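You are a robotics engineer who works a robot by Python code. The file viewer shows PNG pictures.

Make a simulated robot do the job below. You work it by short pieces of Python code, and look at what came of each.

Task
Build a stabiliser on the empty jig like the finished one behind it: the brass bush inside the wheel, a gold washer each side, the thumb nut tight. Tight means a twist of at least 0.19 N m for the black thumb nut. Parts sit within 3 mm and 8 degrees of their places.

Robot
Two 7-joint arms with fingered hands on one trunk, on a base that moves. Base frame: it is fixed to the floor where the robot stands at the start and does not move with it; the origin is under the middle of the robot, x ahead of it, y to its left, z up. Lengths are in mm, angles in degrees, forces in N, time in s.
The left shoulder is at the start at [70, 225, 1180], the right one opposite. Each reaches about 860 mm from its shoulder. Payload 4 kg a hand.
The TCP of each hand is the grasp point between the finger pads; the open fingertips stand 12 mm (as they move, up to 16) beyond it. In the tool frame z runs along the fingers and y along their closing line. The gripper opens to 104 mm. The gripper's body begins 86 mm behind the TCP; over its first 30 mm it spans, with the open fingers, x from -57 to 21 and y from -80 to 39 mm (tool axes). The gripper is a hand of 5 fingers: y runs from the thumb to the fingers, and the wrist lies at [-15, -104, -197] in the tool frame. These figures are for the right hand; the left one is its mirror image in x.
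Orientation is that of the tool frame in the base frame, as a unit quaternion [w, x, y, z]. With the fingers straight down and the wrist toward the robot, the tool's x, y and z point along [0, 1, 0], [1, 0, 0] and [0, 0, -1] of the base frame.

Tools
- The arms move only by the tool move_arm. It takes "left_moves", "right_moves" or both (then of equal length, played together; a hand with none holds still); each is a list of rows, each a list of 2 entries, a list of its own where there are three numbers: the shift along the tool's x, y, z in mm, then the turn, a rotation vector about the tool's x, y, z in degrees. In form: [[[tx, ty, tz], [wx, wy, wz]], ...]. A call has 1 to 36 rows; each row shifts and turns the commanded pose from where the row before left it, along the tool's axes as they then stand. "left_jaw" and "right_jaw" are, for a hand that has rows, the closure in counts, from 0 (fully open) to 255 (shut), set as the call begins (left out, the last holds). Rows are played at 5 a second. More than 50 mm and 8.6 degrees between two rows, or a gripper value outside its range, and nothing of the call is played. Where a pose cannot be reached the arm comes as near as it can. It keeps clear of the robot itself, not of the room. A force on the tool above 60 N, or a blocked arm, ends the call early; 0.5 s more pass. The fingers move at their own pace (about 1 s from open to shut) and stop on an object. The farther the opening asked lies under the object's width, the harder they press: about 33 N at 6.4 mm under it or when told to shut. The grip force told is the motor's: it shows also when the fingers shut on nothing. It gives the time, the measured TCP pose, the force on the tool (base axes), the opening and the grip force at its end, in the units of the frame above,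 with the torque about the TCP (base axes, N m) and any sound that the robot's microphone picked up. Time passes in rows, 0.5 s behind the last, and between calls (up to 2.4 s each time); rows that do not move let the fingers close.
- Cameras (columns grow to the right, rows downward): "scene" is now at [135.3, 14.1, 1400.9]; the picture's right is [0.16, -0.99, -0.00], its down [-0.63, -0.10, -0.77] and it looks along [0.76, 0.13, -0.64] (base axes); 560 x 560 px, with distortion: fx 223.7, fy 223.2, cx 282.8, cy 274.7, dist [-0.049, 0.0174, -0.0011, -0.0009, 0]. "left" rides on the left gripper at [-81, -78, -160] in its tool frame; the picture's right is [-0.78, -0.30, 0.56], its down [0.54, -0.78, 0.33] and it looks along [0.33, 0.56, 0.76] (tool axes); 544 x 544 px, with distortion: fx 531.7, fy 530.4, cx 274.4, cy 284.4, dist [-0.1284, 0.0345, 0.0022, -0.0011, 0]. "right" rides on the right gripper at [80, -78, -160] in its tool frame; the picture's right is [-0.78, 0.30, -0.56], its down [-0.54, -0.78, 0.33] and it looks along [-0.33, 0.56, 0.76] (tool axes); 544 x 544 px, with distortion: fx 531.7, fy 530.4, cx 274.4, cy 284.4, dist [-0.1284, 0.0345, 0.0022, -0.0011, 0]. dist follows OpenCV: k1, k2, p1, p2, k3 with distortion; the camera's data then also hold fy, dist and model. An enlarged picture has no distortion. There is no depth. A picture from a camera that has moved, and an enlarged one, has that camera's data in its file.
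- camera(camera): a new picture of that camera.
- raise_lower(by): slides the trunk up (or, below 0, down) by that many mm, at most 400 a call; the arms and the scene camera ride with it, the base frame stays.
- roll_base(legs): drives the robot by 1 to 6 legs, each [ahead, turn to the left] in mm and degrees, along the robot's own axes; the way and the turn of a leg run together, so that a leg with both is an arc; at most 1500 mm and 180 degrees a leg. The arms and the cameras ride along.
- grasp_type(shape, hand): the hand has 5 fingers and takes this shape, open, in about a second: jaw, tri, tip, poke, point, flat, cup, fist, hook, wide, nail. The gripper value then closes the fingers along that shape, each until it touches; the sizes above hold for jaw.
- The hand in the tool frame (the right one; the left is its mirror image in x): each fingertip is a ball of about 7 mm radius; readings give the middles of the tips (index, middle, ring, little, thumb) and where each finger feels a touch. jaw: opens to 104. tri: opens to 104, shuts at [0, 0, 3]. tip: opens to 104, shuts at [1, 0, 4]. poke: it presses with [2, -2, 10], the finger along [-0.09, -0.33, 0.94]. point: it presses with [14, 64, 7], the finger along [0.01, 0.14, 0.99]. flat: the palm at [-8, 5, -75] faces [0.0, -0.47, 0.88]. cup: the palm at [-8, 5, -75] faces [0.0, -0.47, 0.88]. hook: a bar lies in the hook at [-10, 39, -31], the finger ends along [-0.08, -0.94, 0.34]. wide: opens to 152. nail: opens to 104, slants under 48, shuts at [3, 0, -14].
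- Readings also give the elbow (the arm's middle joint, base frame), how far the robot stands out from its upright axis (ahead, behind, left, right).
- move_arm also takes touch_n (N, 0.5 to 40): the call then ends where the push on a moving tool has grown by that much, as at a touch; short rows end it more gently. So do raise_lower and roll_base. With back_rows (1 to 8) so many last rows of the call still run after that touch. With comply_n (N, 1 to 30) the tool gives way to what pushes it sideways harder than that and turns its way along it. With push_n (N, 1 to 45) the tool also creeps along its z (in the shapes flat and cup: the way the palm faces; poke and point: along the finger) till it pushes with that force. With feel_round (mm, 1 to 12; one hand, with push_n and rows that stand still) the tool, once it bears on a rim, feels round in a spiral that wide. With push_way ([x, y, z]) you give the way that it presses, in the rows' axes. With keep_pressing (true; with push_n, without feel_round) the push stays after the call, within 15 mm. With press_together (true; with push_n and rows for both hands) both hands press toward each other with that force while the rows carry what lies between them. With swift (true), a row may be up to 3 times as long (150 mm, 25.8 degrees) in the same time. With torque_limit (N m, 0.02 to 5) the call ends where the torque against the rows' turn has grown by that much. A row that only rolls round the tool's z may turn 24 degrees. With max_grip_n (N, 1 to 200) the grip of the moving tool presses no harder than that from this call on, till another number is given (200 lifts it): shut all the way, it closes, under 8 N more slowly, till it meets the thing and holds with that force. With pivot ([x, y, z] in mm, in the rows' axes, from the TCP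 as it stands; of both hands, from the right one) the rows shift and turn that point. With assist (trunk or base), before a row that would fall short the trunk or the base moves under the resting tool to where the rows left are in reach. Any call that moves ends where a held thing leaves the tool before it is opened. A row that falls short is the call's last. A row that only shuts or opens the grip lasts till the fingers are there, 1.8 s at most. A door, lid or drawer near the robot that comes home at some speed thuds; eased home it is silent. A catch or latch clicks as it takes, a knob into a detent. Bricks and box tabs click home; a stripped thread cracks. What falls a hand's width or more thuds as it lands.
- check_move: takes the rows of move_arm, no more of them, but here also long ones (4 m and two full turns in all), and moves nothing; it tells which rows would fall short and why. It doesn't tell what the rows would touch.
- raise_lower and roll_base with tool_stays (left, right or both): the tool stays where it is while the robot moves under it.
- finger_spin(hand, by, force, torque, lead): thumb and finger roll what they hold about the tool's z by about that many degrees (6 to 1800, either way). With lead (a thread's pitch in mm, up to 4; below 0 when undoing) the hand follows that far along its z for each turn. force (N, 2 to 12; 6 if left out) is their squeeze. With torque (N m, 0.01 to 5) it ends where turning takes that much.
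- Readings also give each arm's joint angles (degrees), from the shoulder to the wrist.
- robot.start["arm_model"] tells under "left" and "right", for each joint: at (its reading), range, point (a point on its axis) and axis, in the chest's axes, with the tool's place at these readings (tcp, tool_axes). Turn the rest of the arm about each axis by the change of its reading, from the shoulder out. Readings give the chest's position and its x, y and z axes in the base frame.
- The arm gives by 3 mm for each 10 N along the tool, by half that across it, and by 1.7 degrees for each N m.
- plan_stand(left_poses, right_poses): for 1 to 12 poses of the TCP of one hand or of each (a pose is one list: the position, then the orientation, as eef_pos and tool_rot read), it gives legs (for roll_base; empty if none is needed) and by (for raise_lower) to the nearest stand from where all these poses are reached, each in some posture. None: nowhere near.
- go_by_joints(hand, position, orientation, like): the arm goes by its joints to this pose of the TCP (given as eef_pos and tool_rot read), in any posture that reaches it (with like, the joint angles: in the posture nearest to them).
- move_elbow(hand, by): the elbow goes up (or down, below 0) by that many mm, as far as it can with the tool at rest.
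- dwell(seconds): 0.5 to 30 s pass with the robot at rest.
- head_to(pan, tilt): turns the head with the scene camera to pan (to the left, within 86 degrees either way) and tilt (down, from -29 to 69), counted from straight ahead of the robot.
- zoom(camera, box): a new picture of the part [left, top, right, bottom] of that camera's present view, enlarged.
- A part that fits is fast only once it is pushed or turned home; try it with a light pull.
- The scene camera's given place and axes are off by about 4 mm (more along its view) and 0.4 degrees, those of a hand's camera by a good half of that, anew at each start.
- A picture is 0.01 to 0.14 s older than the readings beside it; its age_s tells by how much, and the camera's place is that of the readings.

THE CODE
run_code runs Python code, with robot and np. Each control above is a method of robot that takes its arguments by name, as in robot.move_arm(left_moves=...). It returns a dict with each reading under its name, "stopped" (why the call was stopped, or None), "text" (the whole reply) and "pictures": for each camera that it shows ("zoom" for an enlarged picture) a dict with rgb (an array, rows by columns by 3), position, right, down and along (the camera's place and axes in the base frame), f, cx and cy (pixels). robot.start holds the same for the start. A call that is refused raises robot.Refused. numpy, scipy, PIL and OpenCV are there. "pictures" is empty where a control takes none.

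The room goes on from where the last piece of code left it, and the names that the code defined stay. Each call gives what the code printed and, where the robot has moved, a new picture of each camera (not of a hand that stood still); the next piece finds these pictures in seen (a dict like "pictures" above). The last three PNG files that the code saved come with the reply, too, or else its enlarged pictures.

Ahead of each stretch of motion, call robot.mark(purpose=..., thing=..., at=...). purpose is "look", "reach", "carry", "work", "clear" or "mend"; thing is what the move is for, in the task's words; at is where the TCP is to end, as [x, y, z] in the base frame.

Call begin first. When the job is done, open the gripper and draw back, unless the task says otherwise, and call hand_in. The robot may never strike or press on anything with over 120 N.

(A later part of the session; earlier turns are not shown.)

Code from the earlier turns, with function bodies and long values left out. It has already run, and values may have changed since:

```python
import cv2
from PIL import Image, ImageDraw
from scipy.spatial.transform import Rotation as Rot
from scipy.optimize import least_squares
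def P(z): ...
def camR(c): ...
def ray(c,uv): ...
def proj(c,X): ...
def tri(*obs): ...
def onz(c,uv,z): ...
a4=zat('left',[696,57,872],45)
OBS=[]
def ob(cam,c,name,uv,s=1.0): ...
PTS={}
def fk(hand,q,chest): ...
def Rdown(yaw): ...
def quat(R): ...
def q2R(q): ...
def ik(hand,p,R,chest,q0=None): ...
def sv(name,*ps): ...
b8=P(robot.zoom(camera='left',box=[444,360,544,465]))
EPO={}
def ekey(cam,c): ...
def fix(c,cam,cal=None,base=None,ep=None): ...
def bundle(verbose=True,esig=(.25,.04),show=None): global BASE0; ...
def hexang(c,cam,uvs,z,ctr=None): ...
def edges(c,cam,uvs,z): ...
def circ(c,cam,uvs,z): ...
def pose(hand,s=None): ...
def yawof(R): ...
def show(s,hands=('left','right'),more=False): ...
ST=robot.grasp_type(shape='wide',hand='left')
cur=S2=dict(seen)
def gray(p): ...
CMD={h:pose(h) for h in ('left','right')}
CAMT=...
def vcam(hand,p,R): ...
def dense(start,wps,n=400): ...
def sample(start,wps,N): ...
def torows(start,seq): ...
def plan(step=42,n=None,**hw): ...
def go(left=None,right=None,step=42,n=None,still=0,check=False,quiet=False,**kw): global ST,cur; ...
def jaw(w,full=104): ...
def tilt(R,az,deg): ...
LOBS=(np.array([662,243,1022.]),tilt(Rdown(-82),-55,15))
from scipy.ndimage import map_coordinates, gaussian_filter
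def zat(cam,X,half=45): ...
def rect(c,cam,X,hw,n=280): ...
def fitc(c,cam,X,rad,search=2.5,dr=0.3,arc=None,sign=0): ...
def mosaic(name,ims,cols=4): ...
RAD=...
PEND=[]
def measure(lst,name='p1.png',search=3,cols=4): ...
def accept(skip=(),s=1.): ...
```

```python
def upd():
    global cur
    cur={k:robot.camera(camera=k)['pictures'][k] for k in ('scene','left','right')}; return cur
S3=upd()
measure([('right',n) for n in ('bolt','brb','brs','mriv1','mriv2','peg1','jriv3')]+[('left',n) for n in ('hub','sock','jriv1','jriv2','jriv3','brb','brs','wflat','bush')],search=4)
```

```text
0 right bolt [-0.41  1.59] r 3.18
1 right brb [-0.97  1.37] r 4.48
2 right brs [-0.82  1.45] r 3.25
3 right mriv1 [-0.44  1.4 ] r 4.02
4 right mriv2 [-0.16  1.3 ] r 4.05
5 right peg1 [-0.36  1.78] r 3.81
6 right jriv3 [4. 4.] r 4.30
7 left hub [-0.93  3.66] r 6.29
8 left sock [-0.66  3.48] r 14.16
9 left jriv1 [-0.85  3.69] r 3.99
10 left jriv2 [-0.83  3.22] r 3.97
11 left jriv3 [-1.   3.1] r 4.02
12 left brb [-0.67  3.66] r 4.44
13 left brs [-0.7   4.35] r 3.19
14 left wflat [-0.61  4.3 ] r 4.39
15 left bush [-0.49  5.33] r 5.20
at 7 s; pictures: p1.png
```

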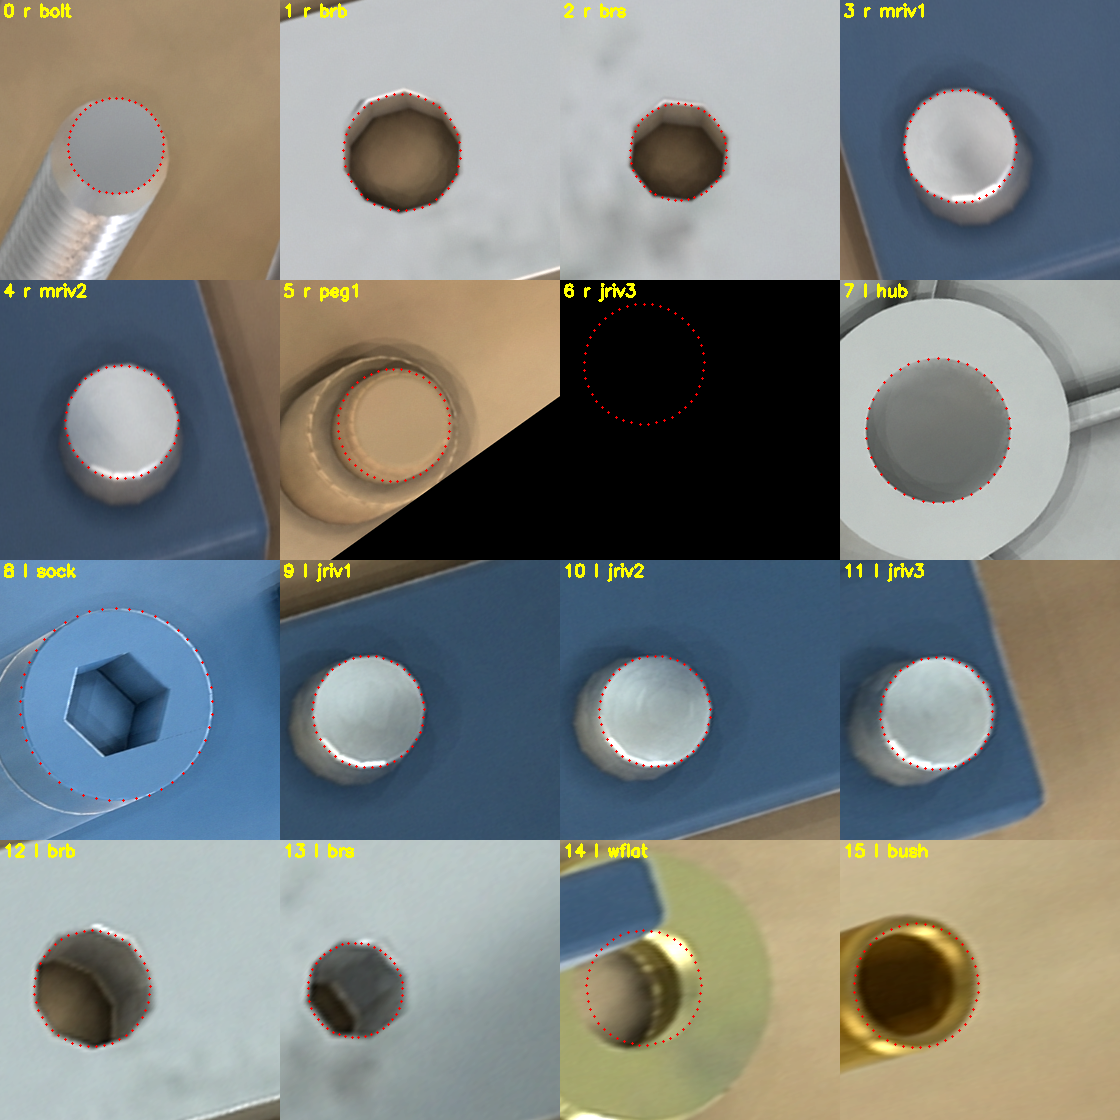

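```python
accept(skip=(5,6,14,15))
RAD.update(bolt=3.2,brb=4.5,brs=3.25,sock=14.1,hub=6.25,wflat=4.5)
bundle(esig=(.5,.05))
d1=zat('right',[804,-77,890],55); d2=P(robot.zoom(camera='left',box=[200,120,320,240]))
sv('p1.png',d1,d2)
```

```text
scene [ 0.46 -0.46 -3.07 -0.25 -0.07  0.19] +- [1.44 1.55 1.84 0.12 0.13 0.12]
left [-1.07  0.96  2.18 -0.06  0.02  0.1 ] +- [1.08 0.82 1.35 0.11 0.1  0.11]
right [ 0.71 -0.38  2.99  0.2   0.32 -0.1 ] +- [1.04 1.1  1.47 0.13 0.13 0.11]
base [ 0.78 -0.11  0.05] [0.72 0.93 0.06] cost 20.5 epoch rms [0.16 0.15 0.19 0.02 0.01 0.01]
bolt [806.5  -75.99 918.89] +- [0.9 1.1 1.7] l1.2 s1.4 r0.9 s1.1 r0.4
brb [835.05  10.14 859.65] +- [0.9 1.  1.8] r0.6 l0.5 s0.4 s0.2 l0.5 r1.0 l0.5
brs [848.07 -36.34 859.73] +- [0.9 1.1 1.9] r0.3 l0.1 s1.0 r0.3 s0.8 l0.2 r0.9 l0.9
bush [ 719.68 -206.6   894.91] +- [1.  1.3 1.8] r0.3 s0.6 s0.6 r0.2
hub [647.71 212.17 883.25] +- [0.6 0.7 1.7] l0.3 s0.9 s0.2 s0.4 l0.3 l0.2
jriv1 [711.02 106.06 856.68] +- [0.6 0.8 1.7] l0.5 s0.3 s0.4 s0.2 l0.0 l0.2
jriv2 [651.22  88.12 856.78] +- [0.6 0.8 1.7] l0.6 s1.1 s0.9 s0.4 l0.4 l0.8
jriv3 [690.83 -43.68 856.96] +- [0.7 1.  1.8] l0.8 s0.7 s0.4 s0.4 l0.4
mriv1 [913.04  93.16 855.63] +- [1.2 0.9 2.1] l0.6 s0.4 s0.5 l0.4 r0.6
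mriv2 [953.   -39.1  855.52] +- [1.7 1.2 2.3] l0.4 s0.6 s0.5 l0.6 r0.7
nut [ 802.61 -119.99  869.22] +- [1.  1.2 1.8] r0.9 l0.7 s0.5 r0.3 s0.4
peg1 [748.82 -93.48 869.77] +- [1.1 1.1 1.9] r0.3 l0.5 s0.2 s1.2
peg2 [ 764.54 -146.09  870.34] +- [1.2 1.2 2. ] r0.6 s0.6 s1.3
peg3 [ 691.15 -110.79  870.14] +- [1.1 1.2 2. ] r0.6 s0.7 s0.0
refl [ 834.41 -169.98  875.16] +- [1.3 1.3 2.1] r0.6 s0.3 s0.1 r0.4
sock [692.97  57.54 888.36] +- [0.6 0.8 1.6] l0.7 s0.7 s0.6 s0.2 l0.3 l0.7
trayNE [ 908.75 -175.59  856.89] +- [1.7 1.4 2.3] r0.4 s0.6 s0.8 r0.3
wflat [ 742.92 -144.95  859.59] +- [1.1 1.2 2. ] r0.5 s0.7 s0.8
wpegtop [ 705.3  -158.77  871.04] +- [1.1 1.3 1.9] r0.1 s0.6 s0.9
at 7 s; pictures: p1.png
```

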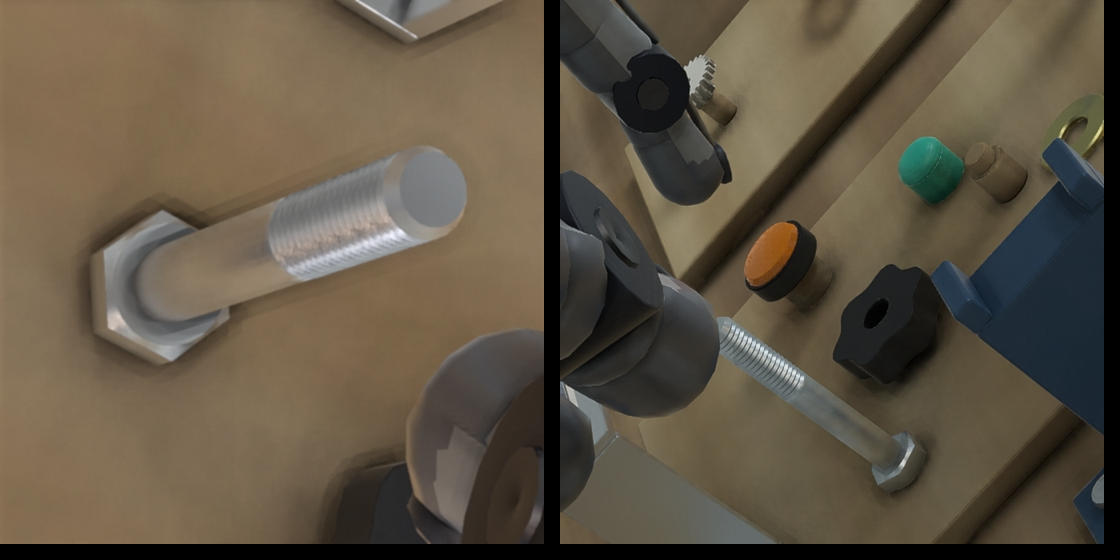

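```python
def toolpose(hand,c=None,ep=True):
    """tool pose that goes with the (corrected) picture of that hand's camera"""
    c=c or cur[hand]; e=EPO.get(ekey(hand,c),np.zeros(6)) if ep else np.zeros(6)
    c2=fix(c,hand,np.zeros(6),None,e); t,Rc=CAMT[hand]; U,_,Vt=np.linalg.svd(Rc); R=camR(c2).T@(U@Vt)
    return c2['position']-R@t,R
def drawpts(c,cam,pts,rad=0,col=(255,0,0),im=None):
    im=P(c)['rgb'].copy() if im is None else im; cf=fix(c,cam)
    for X in np.atleast_2d(pts):
        u,v=proj(cf,X); cv2.drawMarker(im,(int(round(u)),int(round(v))),col,0,7,1)
        if rad:
            d=X-cf['position']; d/=np.linalg.norm(d); a=np.cross(d,[0,0,1]); a/=np.linalg.norm(a); b=np.cross(d,a)
            for t in np.arange(0,6.28,.2):
                u,v=proj(cf,X+rad*(a*np.cos(t)+b*np.sin(t))); cv2.circle(im,(int(round(u)),int(round(v))),1,col,-1)
    return im
p,R=toolpose('right'); print(p,yawof(R),np.degrees(R[:2,2]))
tips=p+np.array(ST['right_fingertips'])@R.T
e1=zat('right',p,85); e2=zat('left',p,50); e3=zat('scene',p,35)
sv('p1.png',drawpts(e1,'right',tips[[0,4]],7),drawpts(e2,'left',tips[[0,4]],7)); sv('p2.png',drawpts(e3,'scene',tips[[0,4]],7))
```

```text
[805.06 -77.89 950.67] 16.749655406582622 [-0.11 -0.3 ]
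at 7 s; pictures: p1.png, p2.png
```

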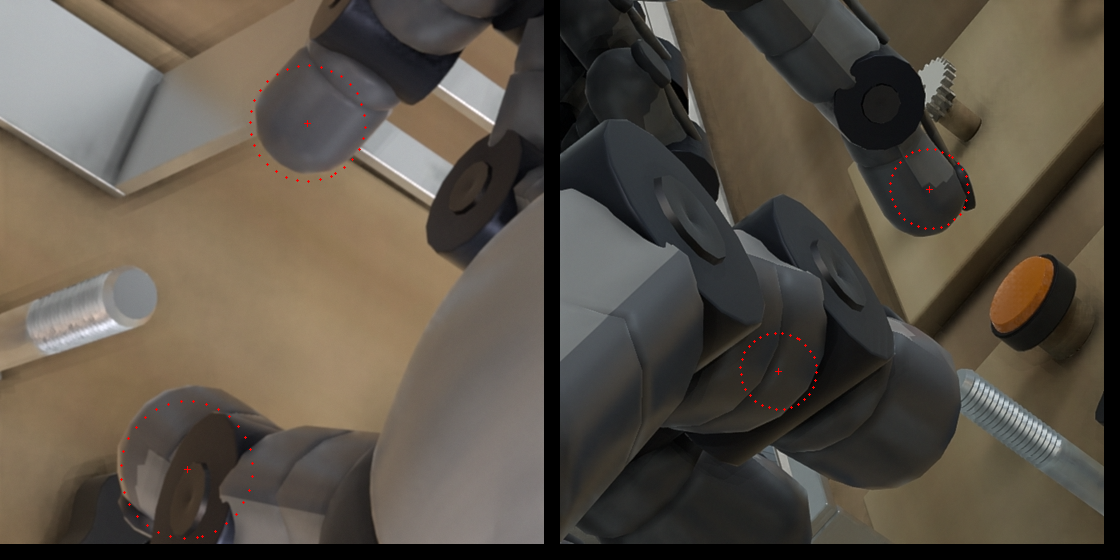

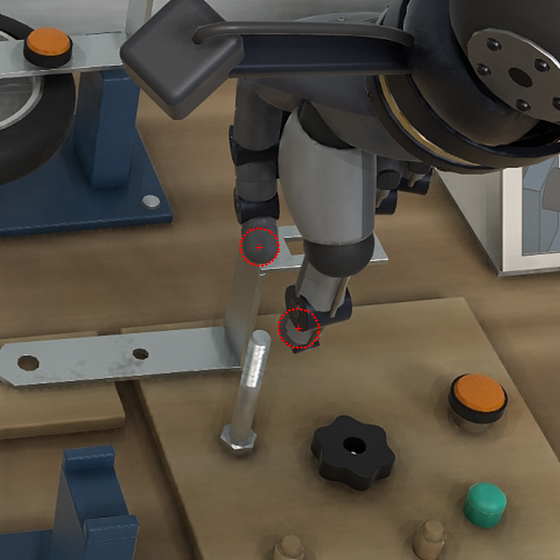

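```python
print('upright corner',onz(fix(e1,'right'),(120,193),859.7),onz(fix(e3,'scene'),(237,366),859.7))
def rel(hand,d,dyaw=0):
    p,R=CMD[hand]; return (p+np.array(d,float),Rot.from_rotvec([0,0,np.radians(dyaw)]).as_matrix()@R)
robot.mark(purpose='reach',thing='bolt',at=[806,-76,906])
go(right=[rel('right',[1.2,1.4,-20]),rel('right',[1.25,1.4,-44])],n=4)
upd(); p,R=toolpose('right'); print(p,yawof(R),np.degrees(R[:2,2]),ST['right_fingertips'])
tips=p+np.array(ST['right_fingertips'])@R.T
e1=zat('right',p,85); e2=zat('left',p-[0,0,15],50); e3=zat('scene',p,35)
sv('p1.png',drawpts(e1,'right',tips[[0,4]],7),drawpts(e2,'left',tips[[0,4]],7)); sv('p2.png',drawpts(e3,'scene',tips[[0,4]],7))
```

```text
upright corner [847.65 -79.03 859.7 ] [846.67 -76.94 859.7 ]
t 8.3 stopped None
right [804.9 -76.5 907.5] yaw 16.67 zaxis [-0.14 -0.18] F [0.3, -0.3, 0.7] T [-0.02, -0.02, 0.02] w 28.7 gf 0.0
  > right joints allow a turn about the tool's z of: [120.0, -20.0]
[804.77 -76.49 907.37] 16.710801902863786 [-0.16 -0.25] [[0.3, 20.5, 3.5], [-9.1, -3.7, -46.8], [-24.7, -7.0, -55.0], [-36.3, -8.0, -62.3], [0.4, -24.0, 2.8]]
at 8 s; pictures: scene, right, p1.png, p2.png
```

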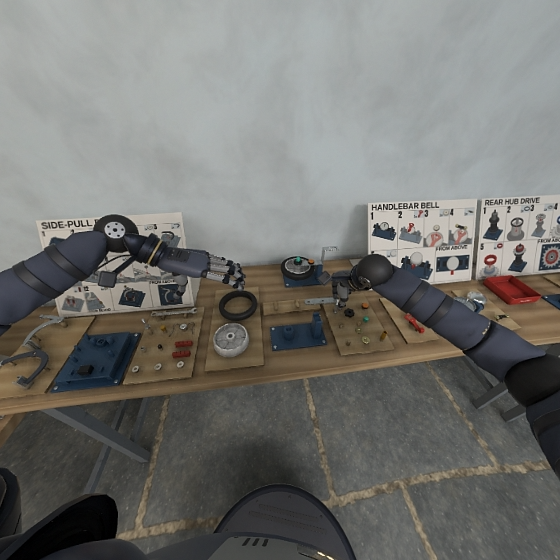

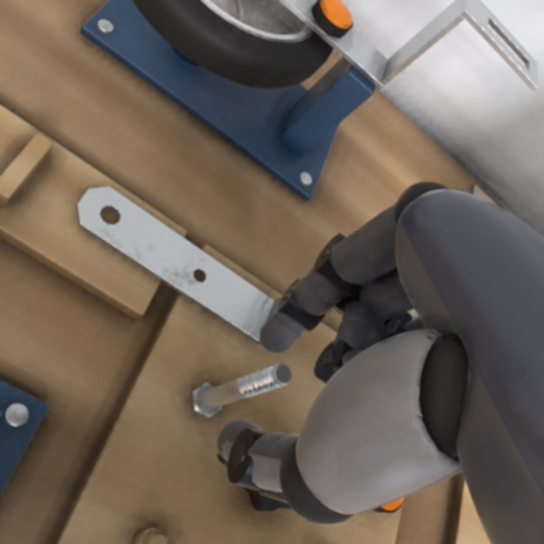

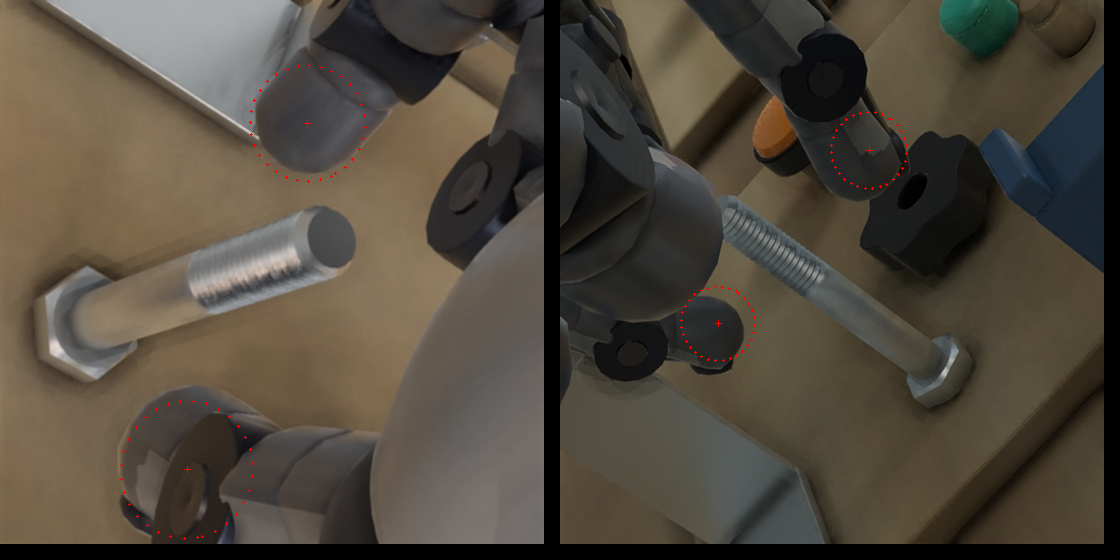

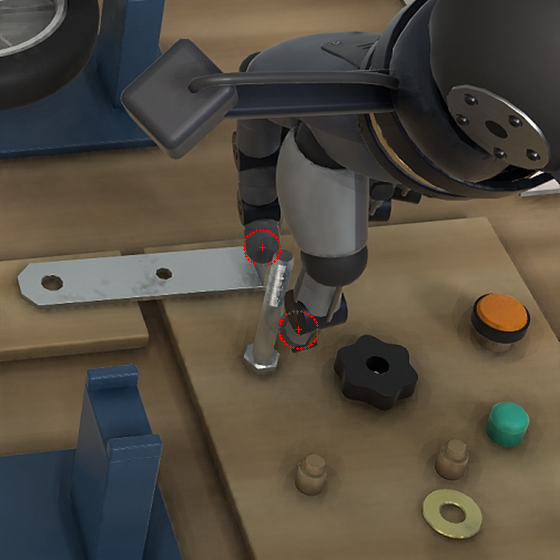

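```python
measure([('right',n) for n in ('bolt','brb','brs','mriv1','mriv2','jriv3')],search=3,cols=3); accept()
def hold(hand,n=3,**kw):
    global ST
    ST=robot.move_arm(**{hand+'_moves':[[[0,0,0],[0,0,0]]]*n},**kw); show(ST,(hand,)); return ST
hold('right',1,right_jaw=255,max_grip_n=7.5); print(ST['right_fingertips'])
upd(); p,R=toolpose('right')
f1=zat('right',p,85); f2=zat('left',p-[0,0,15],50)
sv('p2.png',f1,f2)
```

```text
0 right bolt [-0.85 -0.05] r 3.19
1 right brb [-1.01  0.27] r 4.51
2 right brs [-0.95  0.25] r 3.26
3 right mriv1 [-0.41  0.72] r 4.06
4 right mriv2 [-0.35  0.15] r 4.07
5 right jriv3 [3. 3.] r 4.30
t 10.0 stopped None
right [805.2 -76.2 907.2] yaw 17.31 zaxis [-0.2  -0.28] F [0.3, 0.6, 1.3] T [-0.01, 0.0, 0.04] w 6.6 gf 7.6
  > left_mean force: [-0.07, 0.19, 0.18]
  > right_mean force: [-0.05, 0.01, 0.06]
  > right_touch: [[1.2, 4.2, 2.8], -, -, -, [1.3, -3.1, 3.5]]
  > right joints allow a turn about the tool's z of: [120.0, -20.0]
[[1.1, 9.0, 3.2], [-9.4, -2.8, -51.7], [-25.6, -7.1, -59.6], [-35.5, -7.7, -65.9], [-0.2, -9.6, 2.5]]
at 10 s; pictures: scene, right, p1.png, p2.png
```

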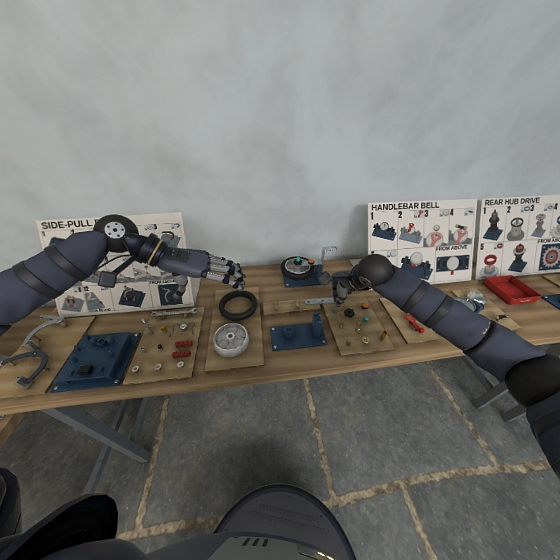

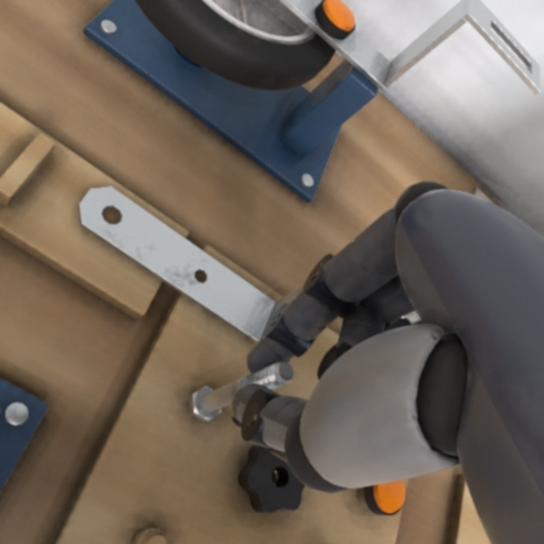

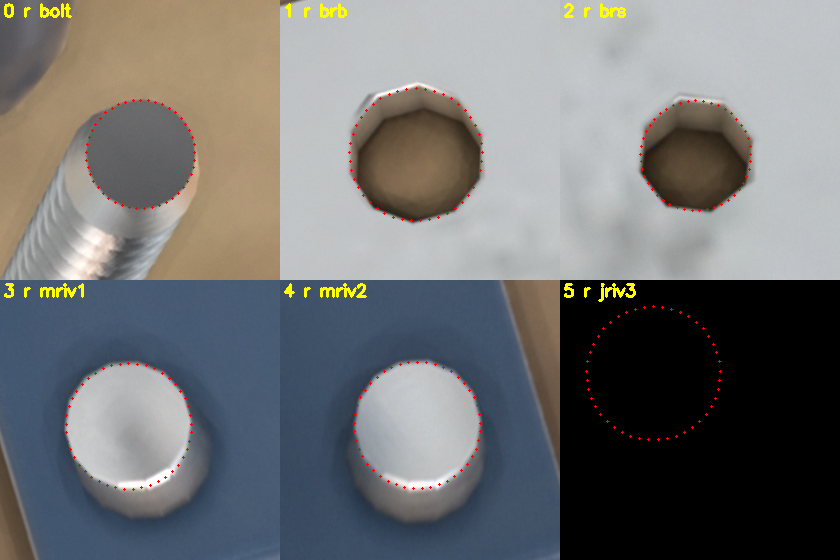

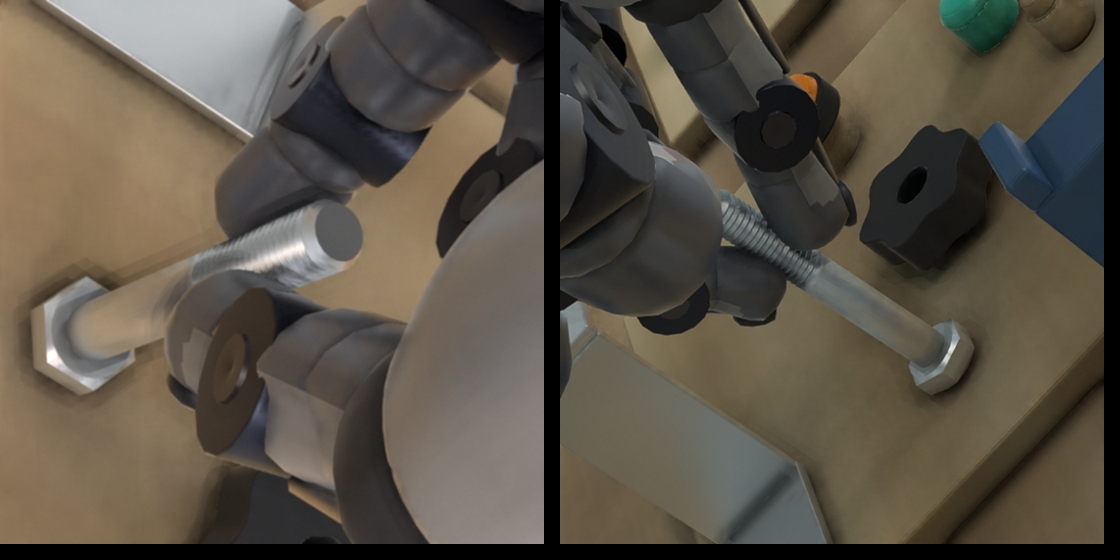

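```python
OBS[:]=[o for o in OBS if not (o[3]=='jriv3' and o[0]=='right')]
PEND.clear()
def unit(v): v=np.array(v,float); return v/np.linalg.norm(v)
def fitaxis(c,cam,A,d,rad,srange,search=3.,slope=6.,sview=None):
    """silhouette of a cylinder through A along d; gives plane (point, normal) and picture"""
    cf=fix(c,cam); A=np.array(A,float); d=unit(d); n=unit(np.cross(d,A-cf['position'])); k=12.
    s0,s1=sview or (min(a for a,b in srange)-12,max(b for a,b in srange)+12); hw=rad+search+6
    ss=np.arange(s1,s0,-1/k); tt=np.arange(-hw,hw,1/k)
    X=A+ss[:,None,None]*d+tt[None,:,None]*n; uv=proj(cf,X.reshape(-1,3)).astype(np.float32).reshape(len(ss),len(tt),2)
    im=cv2.remap(P(c)['rgb'],uv[...,0],uv[...,1],cv2.INTER_CUBIC)
    g=np.sqrt(np.linalg.norm(np.gradient(gaussian_filter(im.astype(float),(3,1.2,0)),axis=1),axis=2))
    sv_=np.concatenate([np.arange(a,b,.5) for a,b in srange]); sm=sv_.mean()
    def sc(q): 
        t=q[0]+np.radians(q[1])*(sv_-sm); i=(s1-sv_)*k
        return sum(map_coordinates(g,[i,(t+e*q[2]+hw)*k],order=1).mean() for e in(-1,1))
    best=max((sc((a,b,rad)),a,b) for a in np.arange(-search,search+.01,.15) for b in np.arange(-slope,slope+.01,.5))
    from scipy.optimize import minimize
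    x0=np.array([best[1],best[2],rad]); q=minimize(lambda q:-sc(q)+10*max(0,abs(q[2]-rad)-.3)**2,x0,method='Nelder-Mead',options=dict(xatol=.003,fatol=1e-5,initial_simplex=x0+np.vstack([np.zeros(3),np.diag([.1,.3,.05])]))).x
    im=np.clip(im*(220./max(np.percentile(im,98),60)),0,255).astype(np.uint8)
    for s in sv_[::2]:
        for e in(-1,1): cv2.circle(im,(int(round((q[0]+np.radians(q[1])*(s-sm)+e*q[2]+hw)*k)),int(round((s1-s)*k))),1,(255,0,0),-1)
    B=A+sm*d+q[0]*n; d2=unit(d+np.radians(q[1])*n); nn=unit(np.cross(d2,B-cf['position']))
    print(cam,'offset %.2f slope %.2f rad %.2f'%tuple(q),'n',n); return (B,nn),im
def axis_from(planes,z1,z2):
    out=[]
    for z in (z1,z2):
        A=np.array([n[:2] for B,n in planes]); b=np.array([n@B-n[2]*z for B,n in planes]); out.append(np.append(np.linalg.lstsq(A,b,rcond=None)[0],z))
    print('axis',out[0],out[1],'tilt xy',np.degrees((out[1]-out[0])[:2]/(z2-z1))); return out
def hcat(name,ims):
    H=max(i.shape[0] for i in ims); Image.fromarray(np.hstack([np.pad(i,((0,H-i.shape[0]),(0,4),(0,0))) for i in ims])).save(name)
# pose of this and the last picture from the fixed marks
measure([('right',n) for n in ('brb','brs','mriv1','mriv2')]+[('left',n) for n in ('hub','jriv1','jriv2','jriv3')],search=3); accept()
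bundle(esig=(.5,.05),show=('bolt','sock'))
f3=zat('scene',p,35); ims=[]
for trio in (((e1,'right',[(8,45)]),(e2,'left',[(8,45)]),(e3,'scene',[(8,45)])),((f1,'right',[(8,24)]),(f2,'left',[(8,34)]),(f3,'scene',[(8,20)]))):
    pl=[]
    for c,cam,sr in trio:
        a,im=fitaxis(c,cam,[*PTS['bolt'][:2],857.5],[0,0,1],4,sr,sview=(-5,66)); pl.append(a); ims.append(im)
    axis_from(pl[:2],857.5,919)
hcat('p2.png',ims)
```

```text
0 right brb [-1.05 -0.31] r 4.50
1 right brs [-1.  -0.3] r 3.26
2 right mriv1 [-0.7  -0.06] r 4.05
3 right mriv2 [-0.6  -0.39] r 4.06
4 left hub [0.23 0.21] r 6.34
5 left jriv1 [ 0.39 -0.07] r 4.00
6 left jriv2 [ 0.25 -0.16] r 3.99
7 left jriv3 [ 0.41 -0.4 ] r 4.04
scene [ 0.5  -0.26 -2.32 -0.26 -0.06  0.2 ] +- [1.42 1.53 1.77 0.11 0.13 0.12]
left [-0.98  0.94  2.77 -0.06  0.    0.1 ] +- [1.06 0.8  1.35 0.1  0.09 0.11]
right [ 1.08 -0.9   3.8   0.22  0.41 -0.07] +- [0.93 1.04 1.42 0.12 0.11 0.1 ]
base [ 0.8  -0.2   0.05] [0.68 0.92 0.06] cost 24.5 epoch rms [0.17 0.22 0.24 0.02 0.01 0.01]
bolt [806.5  -75.88 918.86] +- [0.8 1.  1.6] l0.8 s1.5 r1.2 s1.2 r0.4 r0.4
sock [692.98  57.57 888.37] +- [0.5 0.7 1.5] l0.7 s0.7 s0.6 s0.2 l0.4 l0.7
right offset 0.00 slope -0.00 rad 3.92 n [ 0.49  0.87 -0.  ]
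left offset 0.42 slope 0.00 rad 3.92 n [ 0.85  0.52 -0.  ]
scene offset -0.16 slope 0.21 rad 3.88 n [ 0.18  0.98 -0.  ]
axis [807.25 -76.29 857.5 ] [807.25 -76.29 919.  ] tilt xy [ 0. -0.]
right offset -0.62 slope 1.66 rad 3.97 n [ 0.49  0.87 -0.  ]
left offset -0.65 slope 2.39 rad 3.95 n [ 0.85  0.52 -0.  ]
scene offset -0.46 slope 1.27 rad 3.94 n [ 0.18  0.98 -0.  ]
axis [804.99 -76.32 857.5 ] [807.59 -75.63 919.  ] tilt xy [2.42 0.64]
at 10 s; pictures: p1.png, p2.png
```

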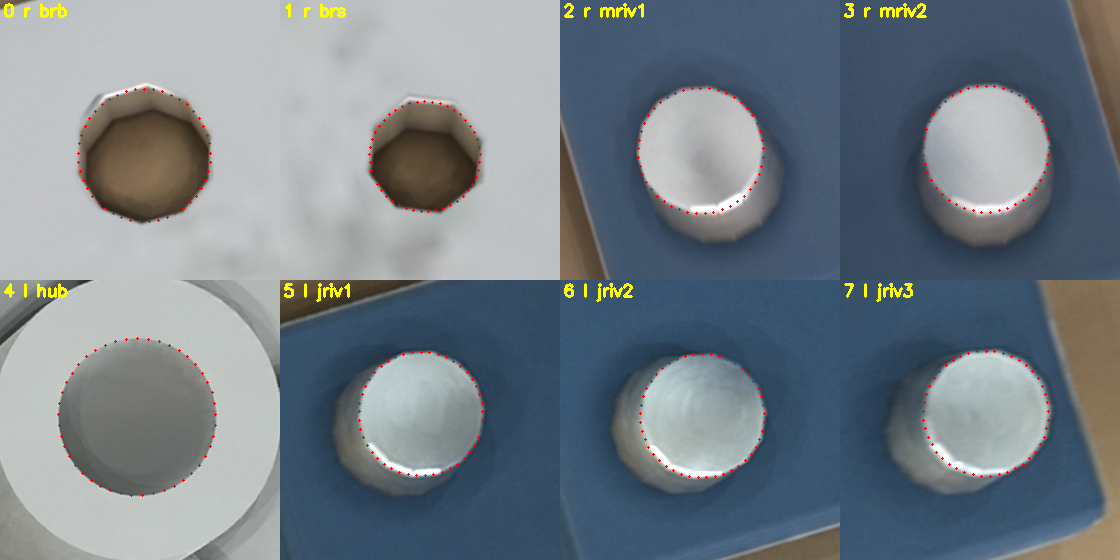

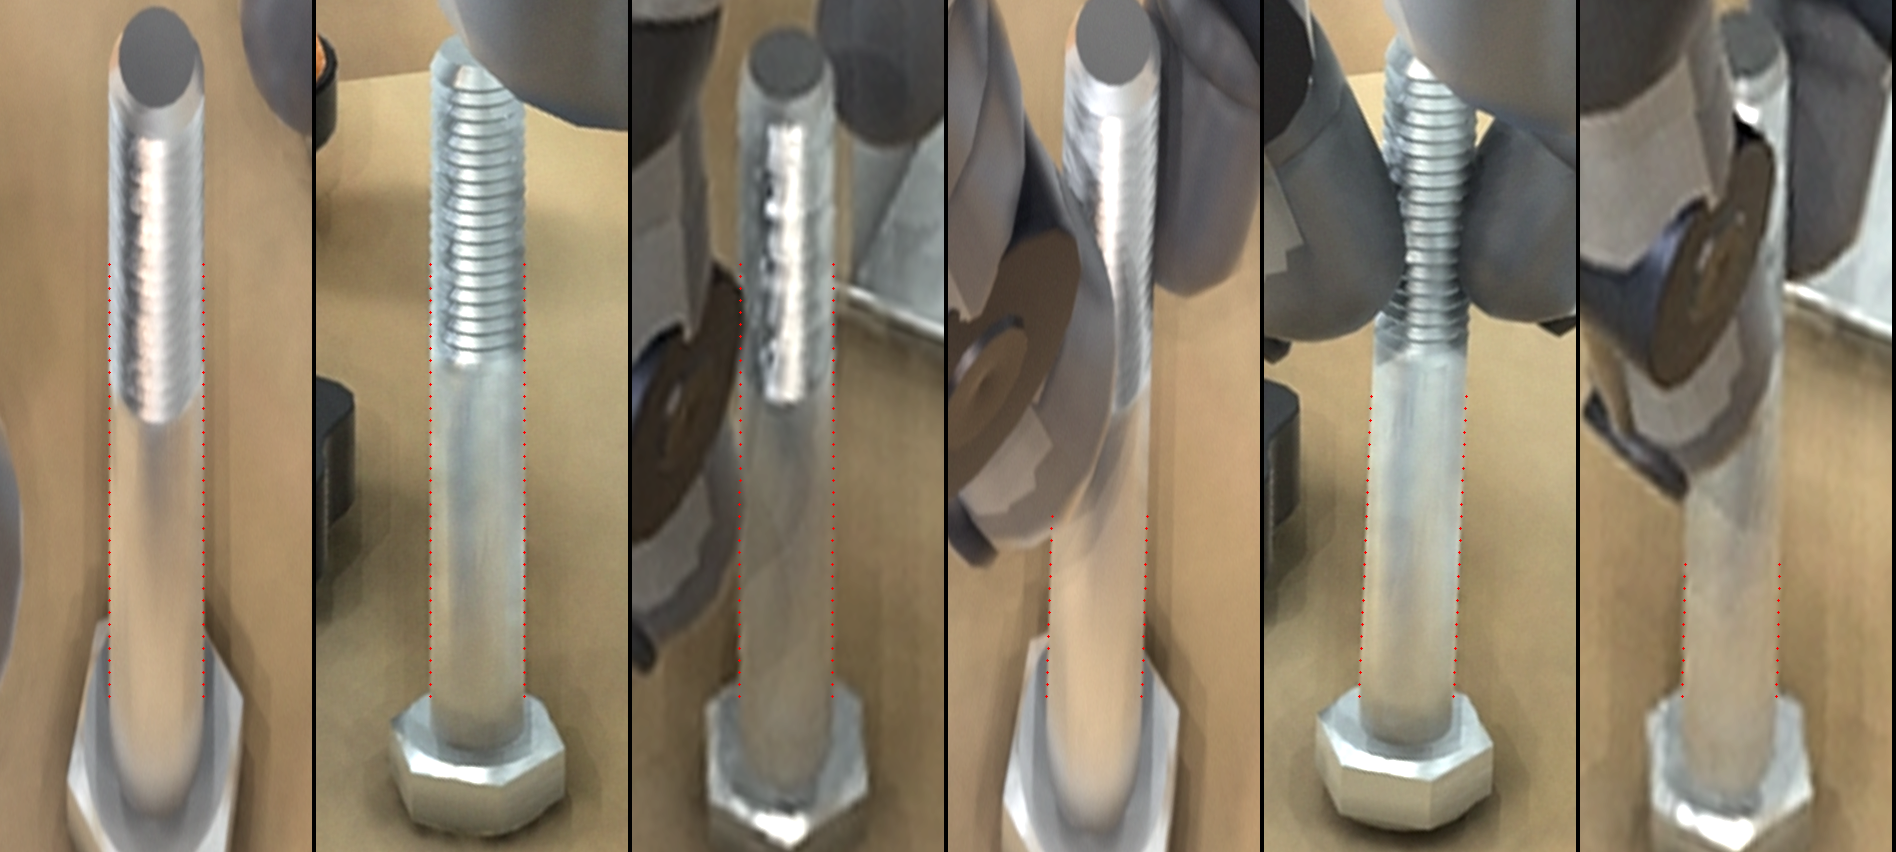

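```python
def rot_between(a,b):
    a=unit(a);b=unit(b);v=np.cross(a,b);s=np.linalg.norm(v)
    return np.eye(3) if s<1e-9 else Rot.from_rotvec(v/s*np.arctan2(s,a@b)).as_matrix()
def Rz(d): return Rot.from_rotvec([0,0,np.radians(d)]).as_matrix()
def carry(hand,X,Xt,ax=(0,0,1),dyaw=0):
    p,R=CMD[hand]; Q=Rz(dyaw)@rot_between(ax,[0,0,1]); return (np.array(Xt,float)+Q@(p-np.array(X,float)),Q@R)
ax=unit([np.radians(2.42),np.radians(.64),1])
T=carry('right',[804.4,-76.0,857.5],PTS['sock']+[0,0,7],ax)
p0,R0=CMD['right']
robot.mark(purpose='carry',thing='bolt',at=T[0].tolist())
go(right=[(p0+[0,0,25],R0),(p0+[-15,22,72],R0),(T[0]+[25,-22,40],T[1]),(T[0]+[1,-1,14],T[1]),T],step=32,max_grip_n=12)
upd()
g1=zat('right',PTS['sock']+[0,0,12],55); g2=zat('left',PTS['sock']+[0,0,22],50); g3=zat('scene',PTS['sock']+[0,0,20],30)
sv('p1.png',g1,g2); sv('p2.png',g3)
```

```text
t 12.8 stopped None
right [692.1  56.9 943.9] yaw 16.99 zaxis [2.33 0.84] F [0.5, 0.5, -0.8] T [0.0, -0.01, 0.01] w 5.1 gf 11.4
  > right_touch: [[1.2, 5.0, 3.0], -, -, -, [1.7, -3.6, 2.8]]
  > right joints allow a turn about the tool's z of: [100.0, -50.0]
at 13 s; pictures: scene, right, p1.png, p2.png
```

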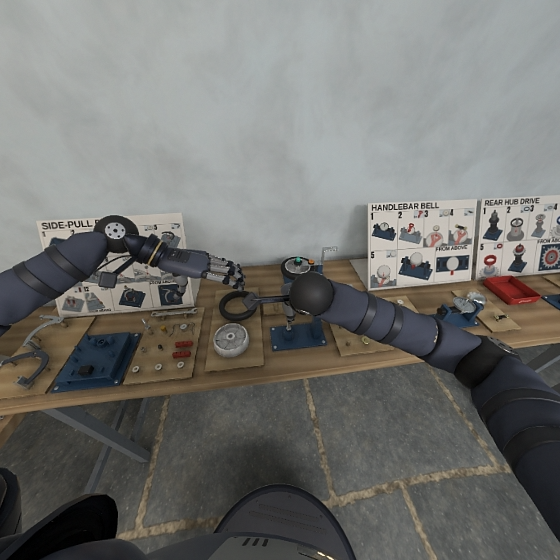

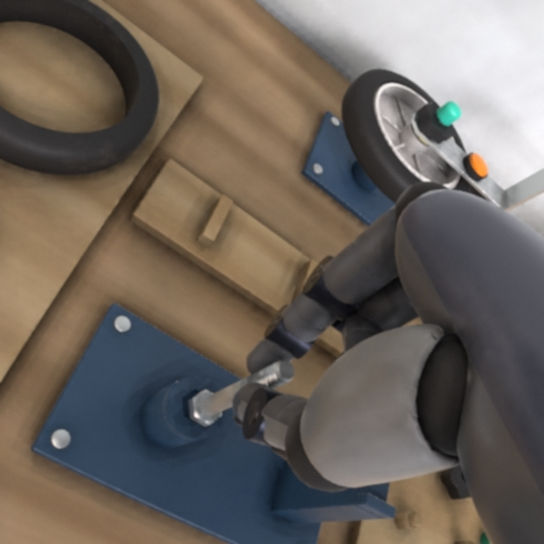

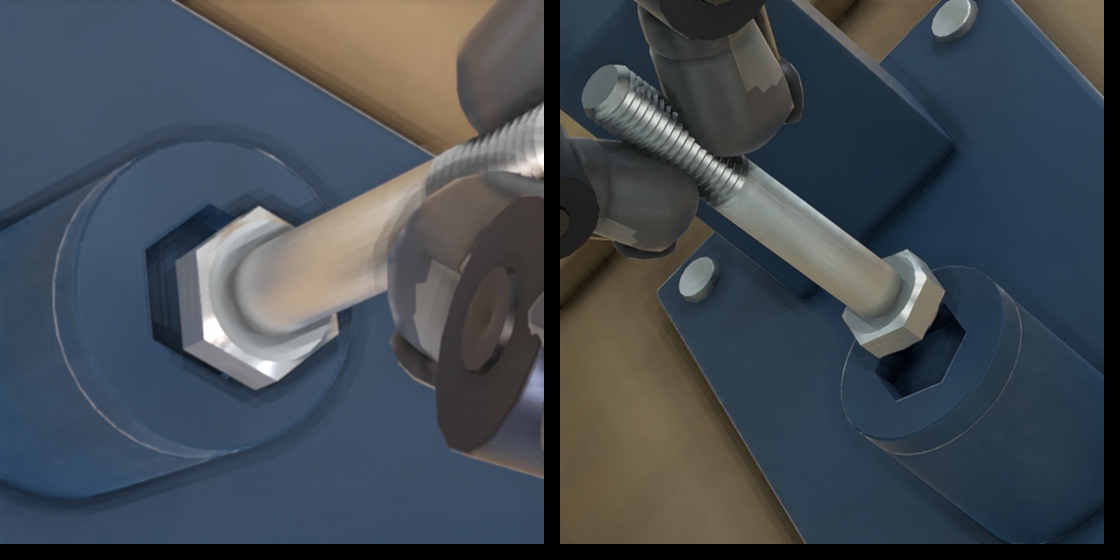

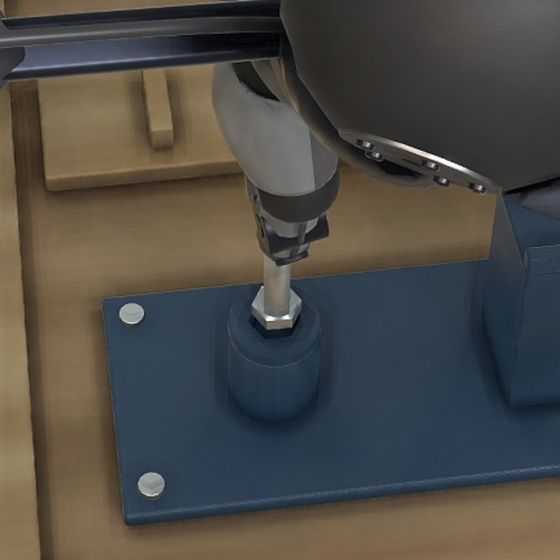

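```python
PTS['jriv4']=PTS['jriv1']+PTS['jriv3']-PTS['jriv2']; RAD['jriv4']=4
measure([('right',n) for n in ('jriv1','jriv2','mriv1')]+[('left',n) for n in ('hub','jriv1','jriv2','jriv3','jriv4','brb')]+[('scene',n) for n in ('jriv1','jriv2','hub')],search=3); accept()
# socket corners as marks
for n,uv in (('sc47',(210,203)),('sc107',(145,251)),('sc167',(154,342))): ob('right',g1,n,uv,2)
for n,uv in (('sc47',(316,369)),('sc107',(336,400)),('sc167',(382,381)),('sc227',(406,333))): ob('left',g2,n,uv,2)
for c,uvs in ((b8,[(416,44),(475,57),(496,113),(454,154),(393,141),(374,86)]),(a4,[(244,202),(292,203),(304,244),(265,287),(217,284),(205,243)])):
    for uv in uvs:
        d=onz(fix(c,'left'),uv,PTS['sock'][2])-PTS['sock']; a=int(round((np.degrees(np.arctan2(d[1],d[0]))%360-47)/60)%6*60+47); ob('left',c,'sc%d'%a,uv,1.5)
for n,uv in (('sc47',(210,203)),('sc107',(145,251)),('sc167',(154,342))): print(n,onz(fix(g1,'right'),uv,888.4)-PTS['sock'])
for n,uv in (('sc47',(316,369)),('sc107',(336,400)),('sc167',(382,381)),('sc227',(406,333))): print(n,onz(fix(g2,'left'),uv,888.4)-PTS['sock'])
```

```text
0 right jriv1 [ 0.84 -0.15] r 3.99
1 right jriv2 [ 0.82 -0.07] r 3.96
2 right mriv1 [ 1.56 -0.42] r 4.07
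3 left hub [ 0.45 -0.11] r 6.34
4 left jriv1 [ 0.64 -0.35] r 4.00
5 left jriv2 [ 0.45 -0.42] r 4.00
6 left jriv3 [ 0.61 -0.7 ] r 4.03
7 left jriv4 [ 0.76 -0.69] r 4.01
8 left brb [ 1.18 -0.7 ] r 4.47
9 scene jriv1 [-0.81 -0.04] r 4.00
10 scene jriv2 [-0.84 -0.08] r 4.00
11 scene hub [-0.54  0.05] r 6.28
sc47 [6.27 5.63 0.03]
sc107 [-1.58  7.39  0.03]
sc167 [-7.04  1.46  0.03]
sc47 [ 8.17 -2.49  0.03]
sc107 [5.99 5.29 0.03]
sc167 [-1.75  7.11  0.03]
sc227 [-7.04  1.5   0.03]
at 13 s; pictures: p1.png
```

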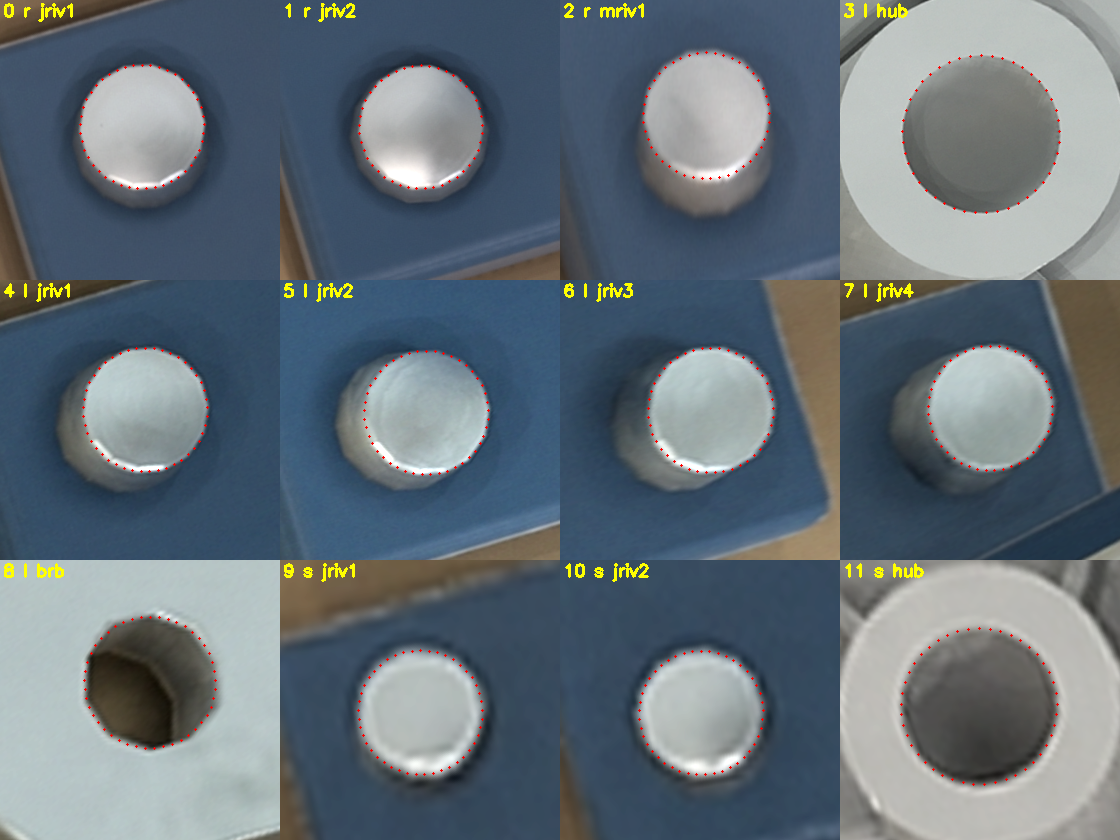

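```python
ren={'sc47':'sc347','sc107':'sc47','sc167':'sc107','sc227':'sc167'}
OBS[:]=[(o[0],o[1],o[2],ren[o[3]],o[4]) if (o[1] is g2 and o[3] in ren) else o for o in OBS]
bundle(esig=(.5,.05),show=('sock','sc47','sc107','sc167','sc227','sc287','sc347','jriv1','jriv2','wpegtop','wflat','bush'))
C=np.array([PTS['sc%d'%a] for a in range(47,360,60)]); SOCK=C.mean(0); d=C-SOCK; print(SOCK,np.degrees(np.arctan2(d[:,1],d[:,0]))%60,np.linalg.norm(d[:,:2],axis=1))
pl=[];ims=[]
for c,cam,sr in ((g1,'right',[(8,24)]),(g2,'left',[(8,34),(52,58)]),(g3,'scene',[(8,20)])):
    a,im=fitaxis(c,cam,SOCK+[0,0,7],[0,0,1],4,sr,sview=(-5,45)); pl.append(a); ims.append(im)
A=axis_from(pl,SOCK[2]+7,SOCK[2]+68); hcat('p2.png',ims)
hobs=[(g1,'right',107,(176,260)),(g1,'right',167,(183,349)),(g1,'right',227,(260,390)),(g2,'left',47,(318,359)),(g2,'left',107,(360,342)),(g2,'left',167,(385,292))]
def hres(x): return np.concatenate([proj(fix(c,cam),x[:3]+x[4]*np.array([np.cos(np.radians(a+x[3])),np.sin(np.radians(a+x[3])),0]))-uv for c,cam,a,uv in hobs])
s=least_squares(hres,[*A[0],0,7.5]); print('head',s.x[:3]-SOCK,s.x[3:],s.fun)
```

```text
scene [ 0.24 -0.46 -1.63 -0.28 -0.08  0.16] +- [1.37 1.49 1.53 0.11 0.12 0.1 ]
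left [-1.13  0.98  3.13 -0.08 -0.01  0.06] +- [1.03 0.73 1.24 0.09 0.09 0.09]
right [ 0.9  -1.11  3.63  0.24  0.43 -0.09] +- [0.84 0.92 1.28 0.11 0.1  0.09]
base [0.98 0.03 0.05] [0.61 0.86 0.06] cost 29.9 epoch rms [0.21 0.22 0.21 0.02 0.02 0.01]
bush [ 719.79 -205.81  895.02] +- [0.9 0.9 1.7] r0.4 s0.5 s0.8 r0.3
jriv1 [710.97 106.22 857.26] +- [0.5 0.6 1.5] l0.6 s0.4 s0.4 s0.1 l0.2 l0.2 l0.3 r0.4 l0.3 s0.1
jriv2 [651.33  88.39 857.4 ] +- [0.5 0.6 1.5] l0.6 s1.1 s0.9 s0.3 l0.6 l0.7 l0.4 r1.1 l0.6 s0.4
sc107 [690.49  65.52 889.03] +- [0.5 0.6 1.5] r0.3 l0.5 l0.6 l0.7
sc167 [685.26  59.74 888.92] +- [0.5 0.6 1.5] r2.7 l1.0 l0.6 l1.6
sc227 [687.57  52.12 889.35] +- [0.6 0.6 1.6] l0.4 l0.5
sc287 [695.68  50.36 888.23] +- [0.6 0.6 1.7] l0.5 l0.5
sc347 [700.59  55.91 888.75] +- [0.5 0.6 1.5] l1.1 l1.2 l1.0
sc47 [698.23  63.75 888.96] +- [0.5 0.6 1.5] r1.1 l0.2 l0.2 l0.9
sock [692.95  57.84 888.85] +- [0.5 0.6 1.5] l0.5 s0.7 s0.6 s0.2 l0.2 l0.5
wflat [ 742.84 -144.21  859.94] +- [1.  0.9 1.8] r0.5 s0.6 s0.8
wpegtop [ 705.41 -158.03  871.22] +- [0.9 0.9 1.8] r0.1 s0.6 s0.8
[692.97  57.9  888.88] [48.04 48.03 46.58 46.96 49.78 45.35] [7.87 8.01 7.93 7.91 8.01 7.88]
right offset -1.39 slope 1.47 rad 3.97 n [ 0.44  0.9  -0.  ]
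left offset -1.89 slope 2.10 rad 3.96 n [ 0.9   0.45 -0.  ]
scene offset -0.36 slope 0.68 rad 3.91 n [-0.12  0.99  0.  ]
axis [690.21  57.08 895.88] [692.19  58.   956.88] tilt xy [1.86 0.87]
head [-2.35 -0.86  7.54] [-0.05  7.68] [-0.21  0.07  1.39  0.95 -1.81 -0.38 -2.13  1.2   0.77 -1.16 -0.07  0.34]
at 13 s; pictures: p2.png
```

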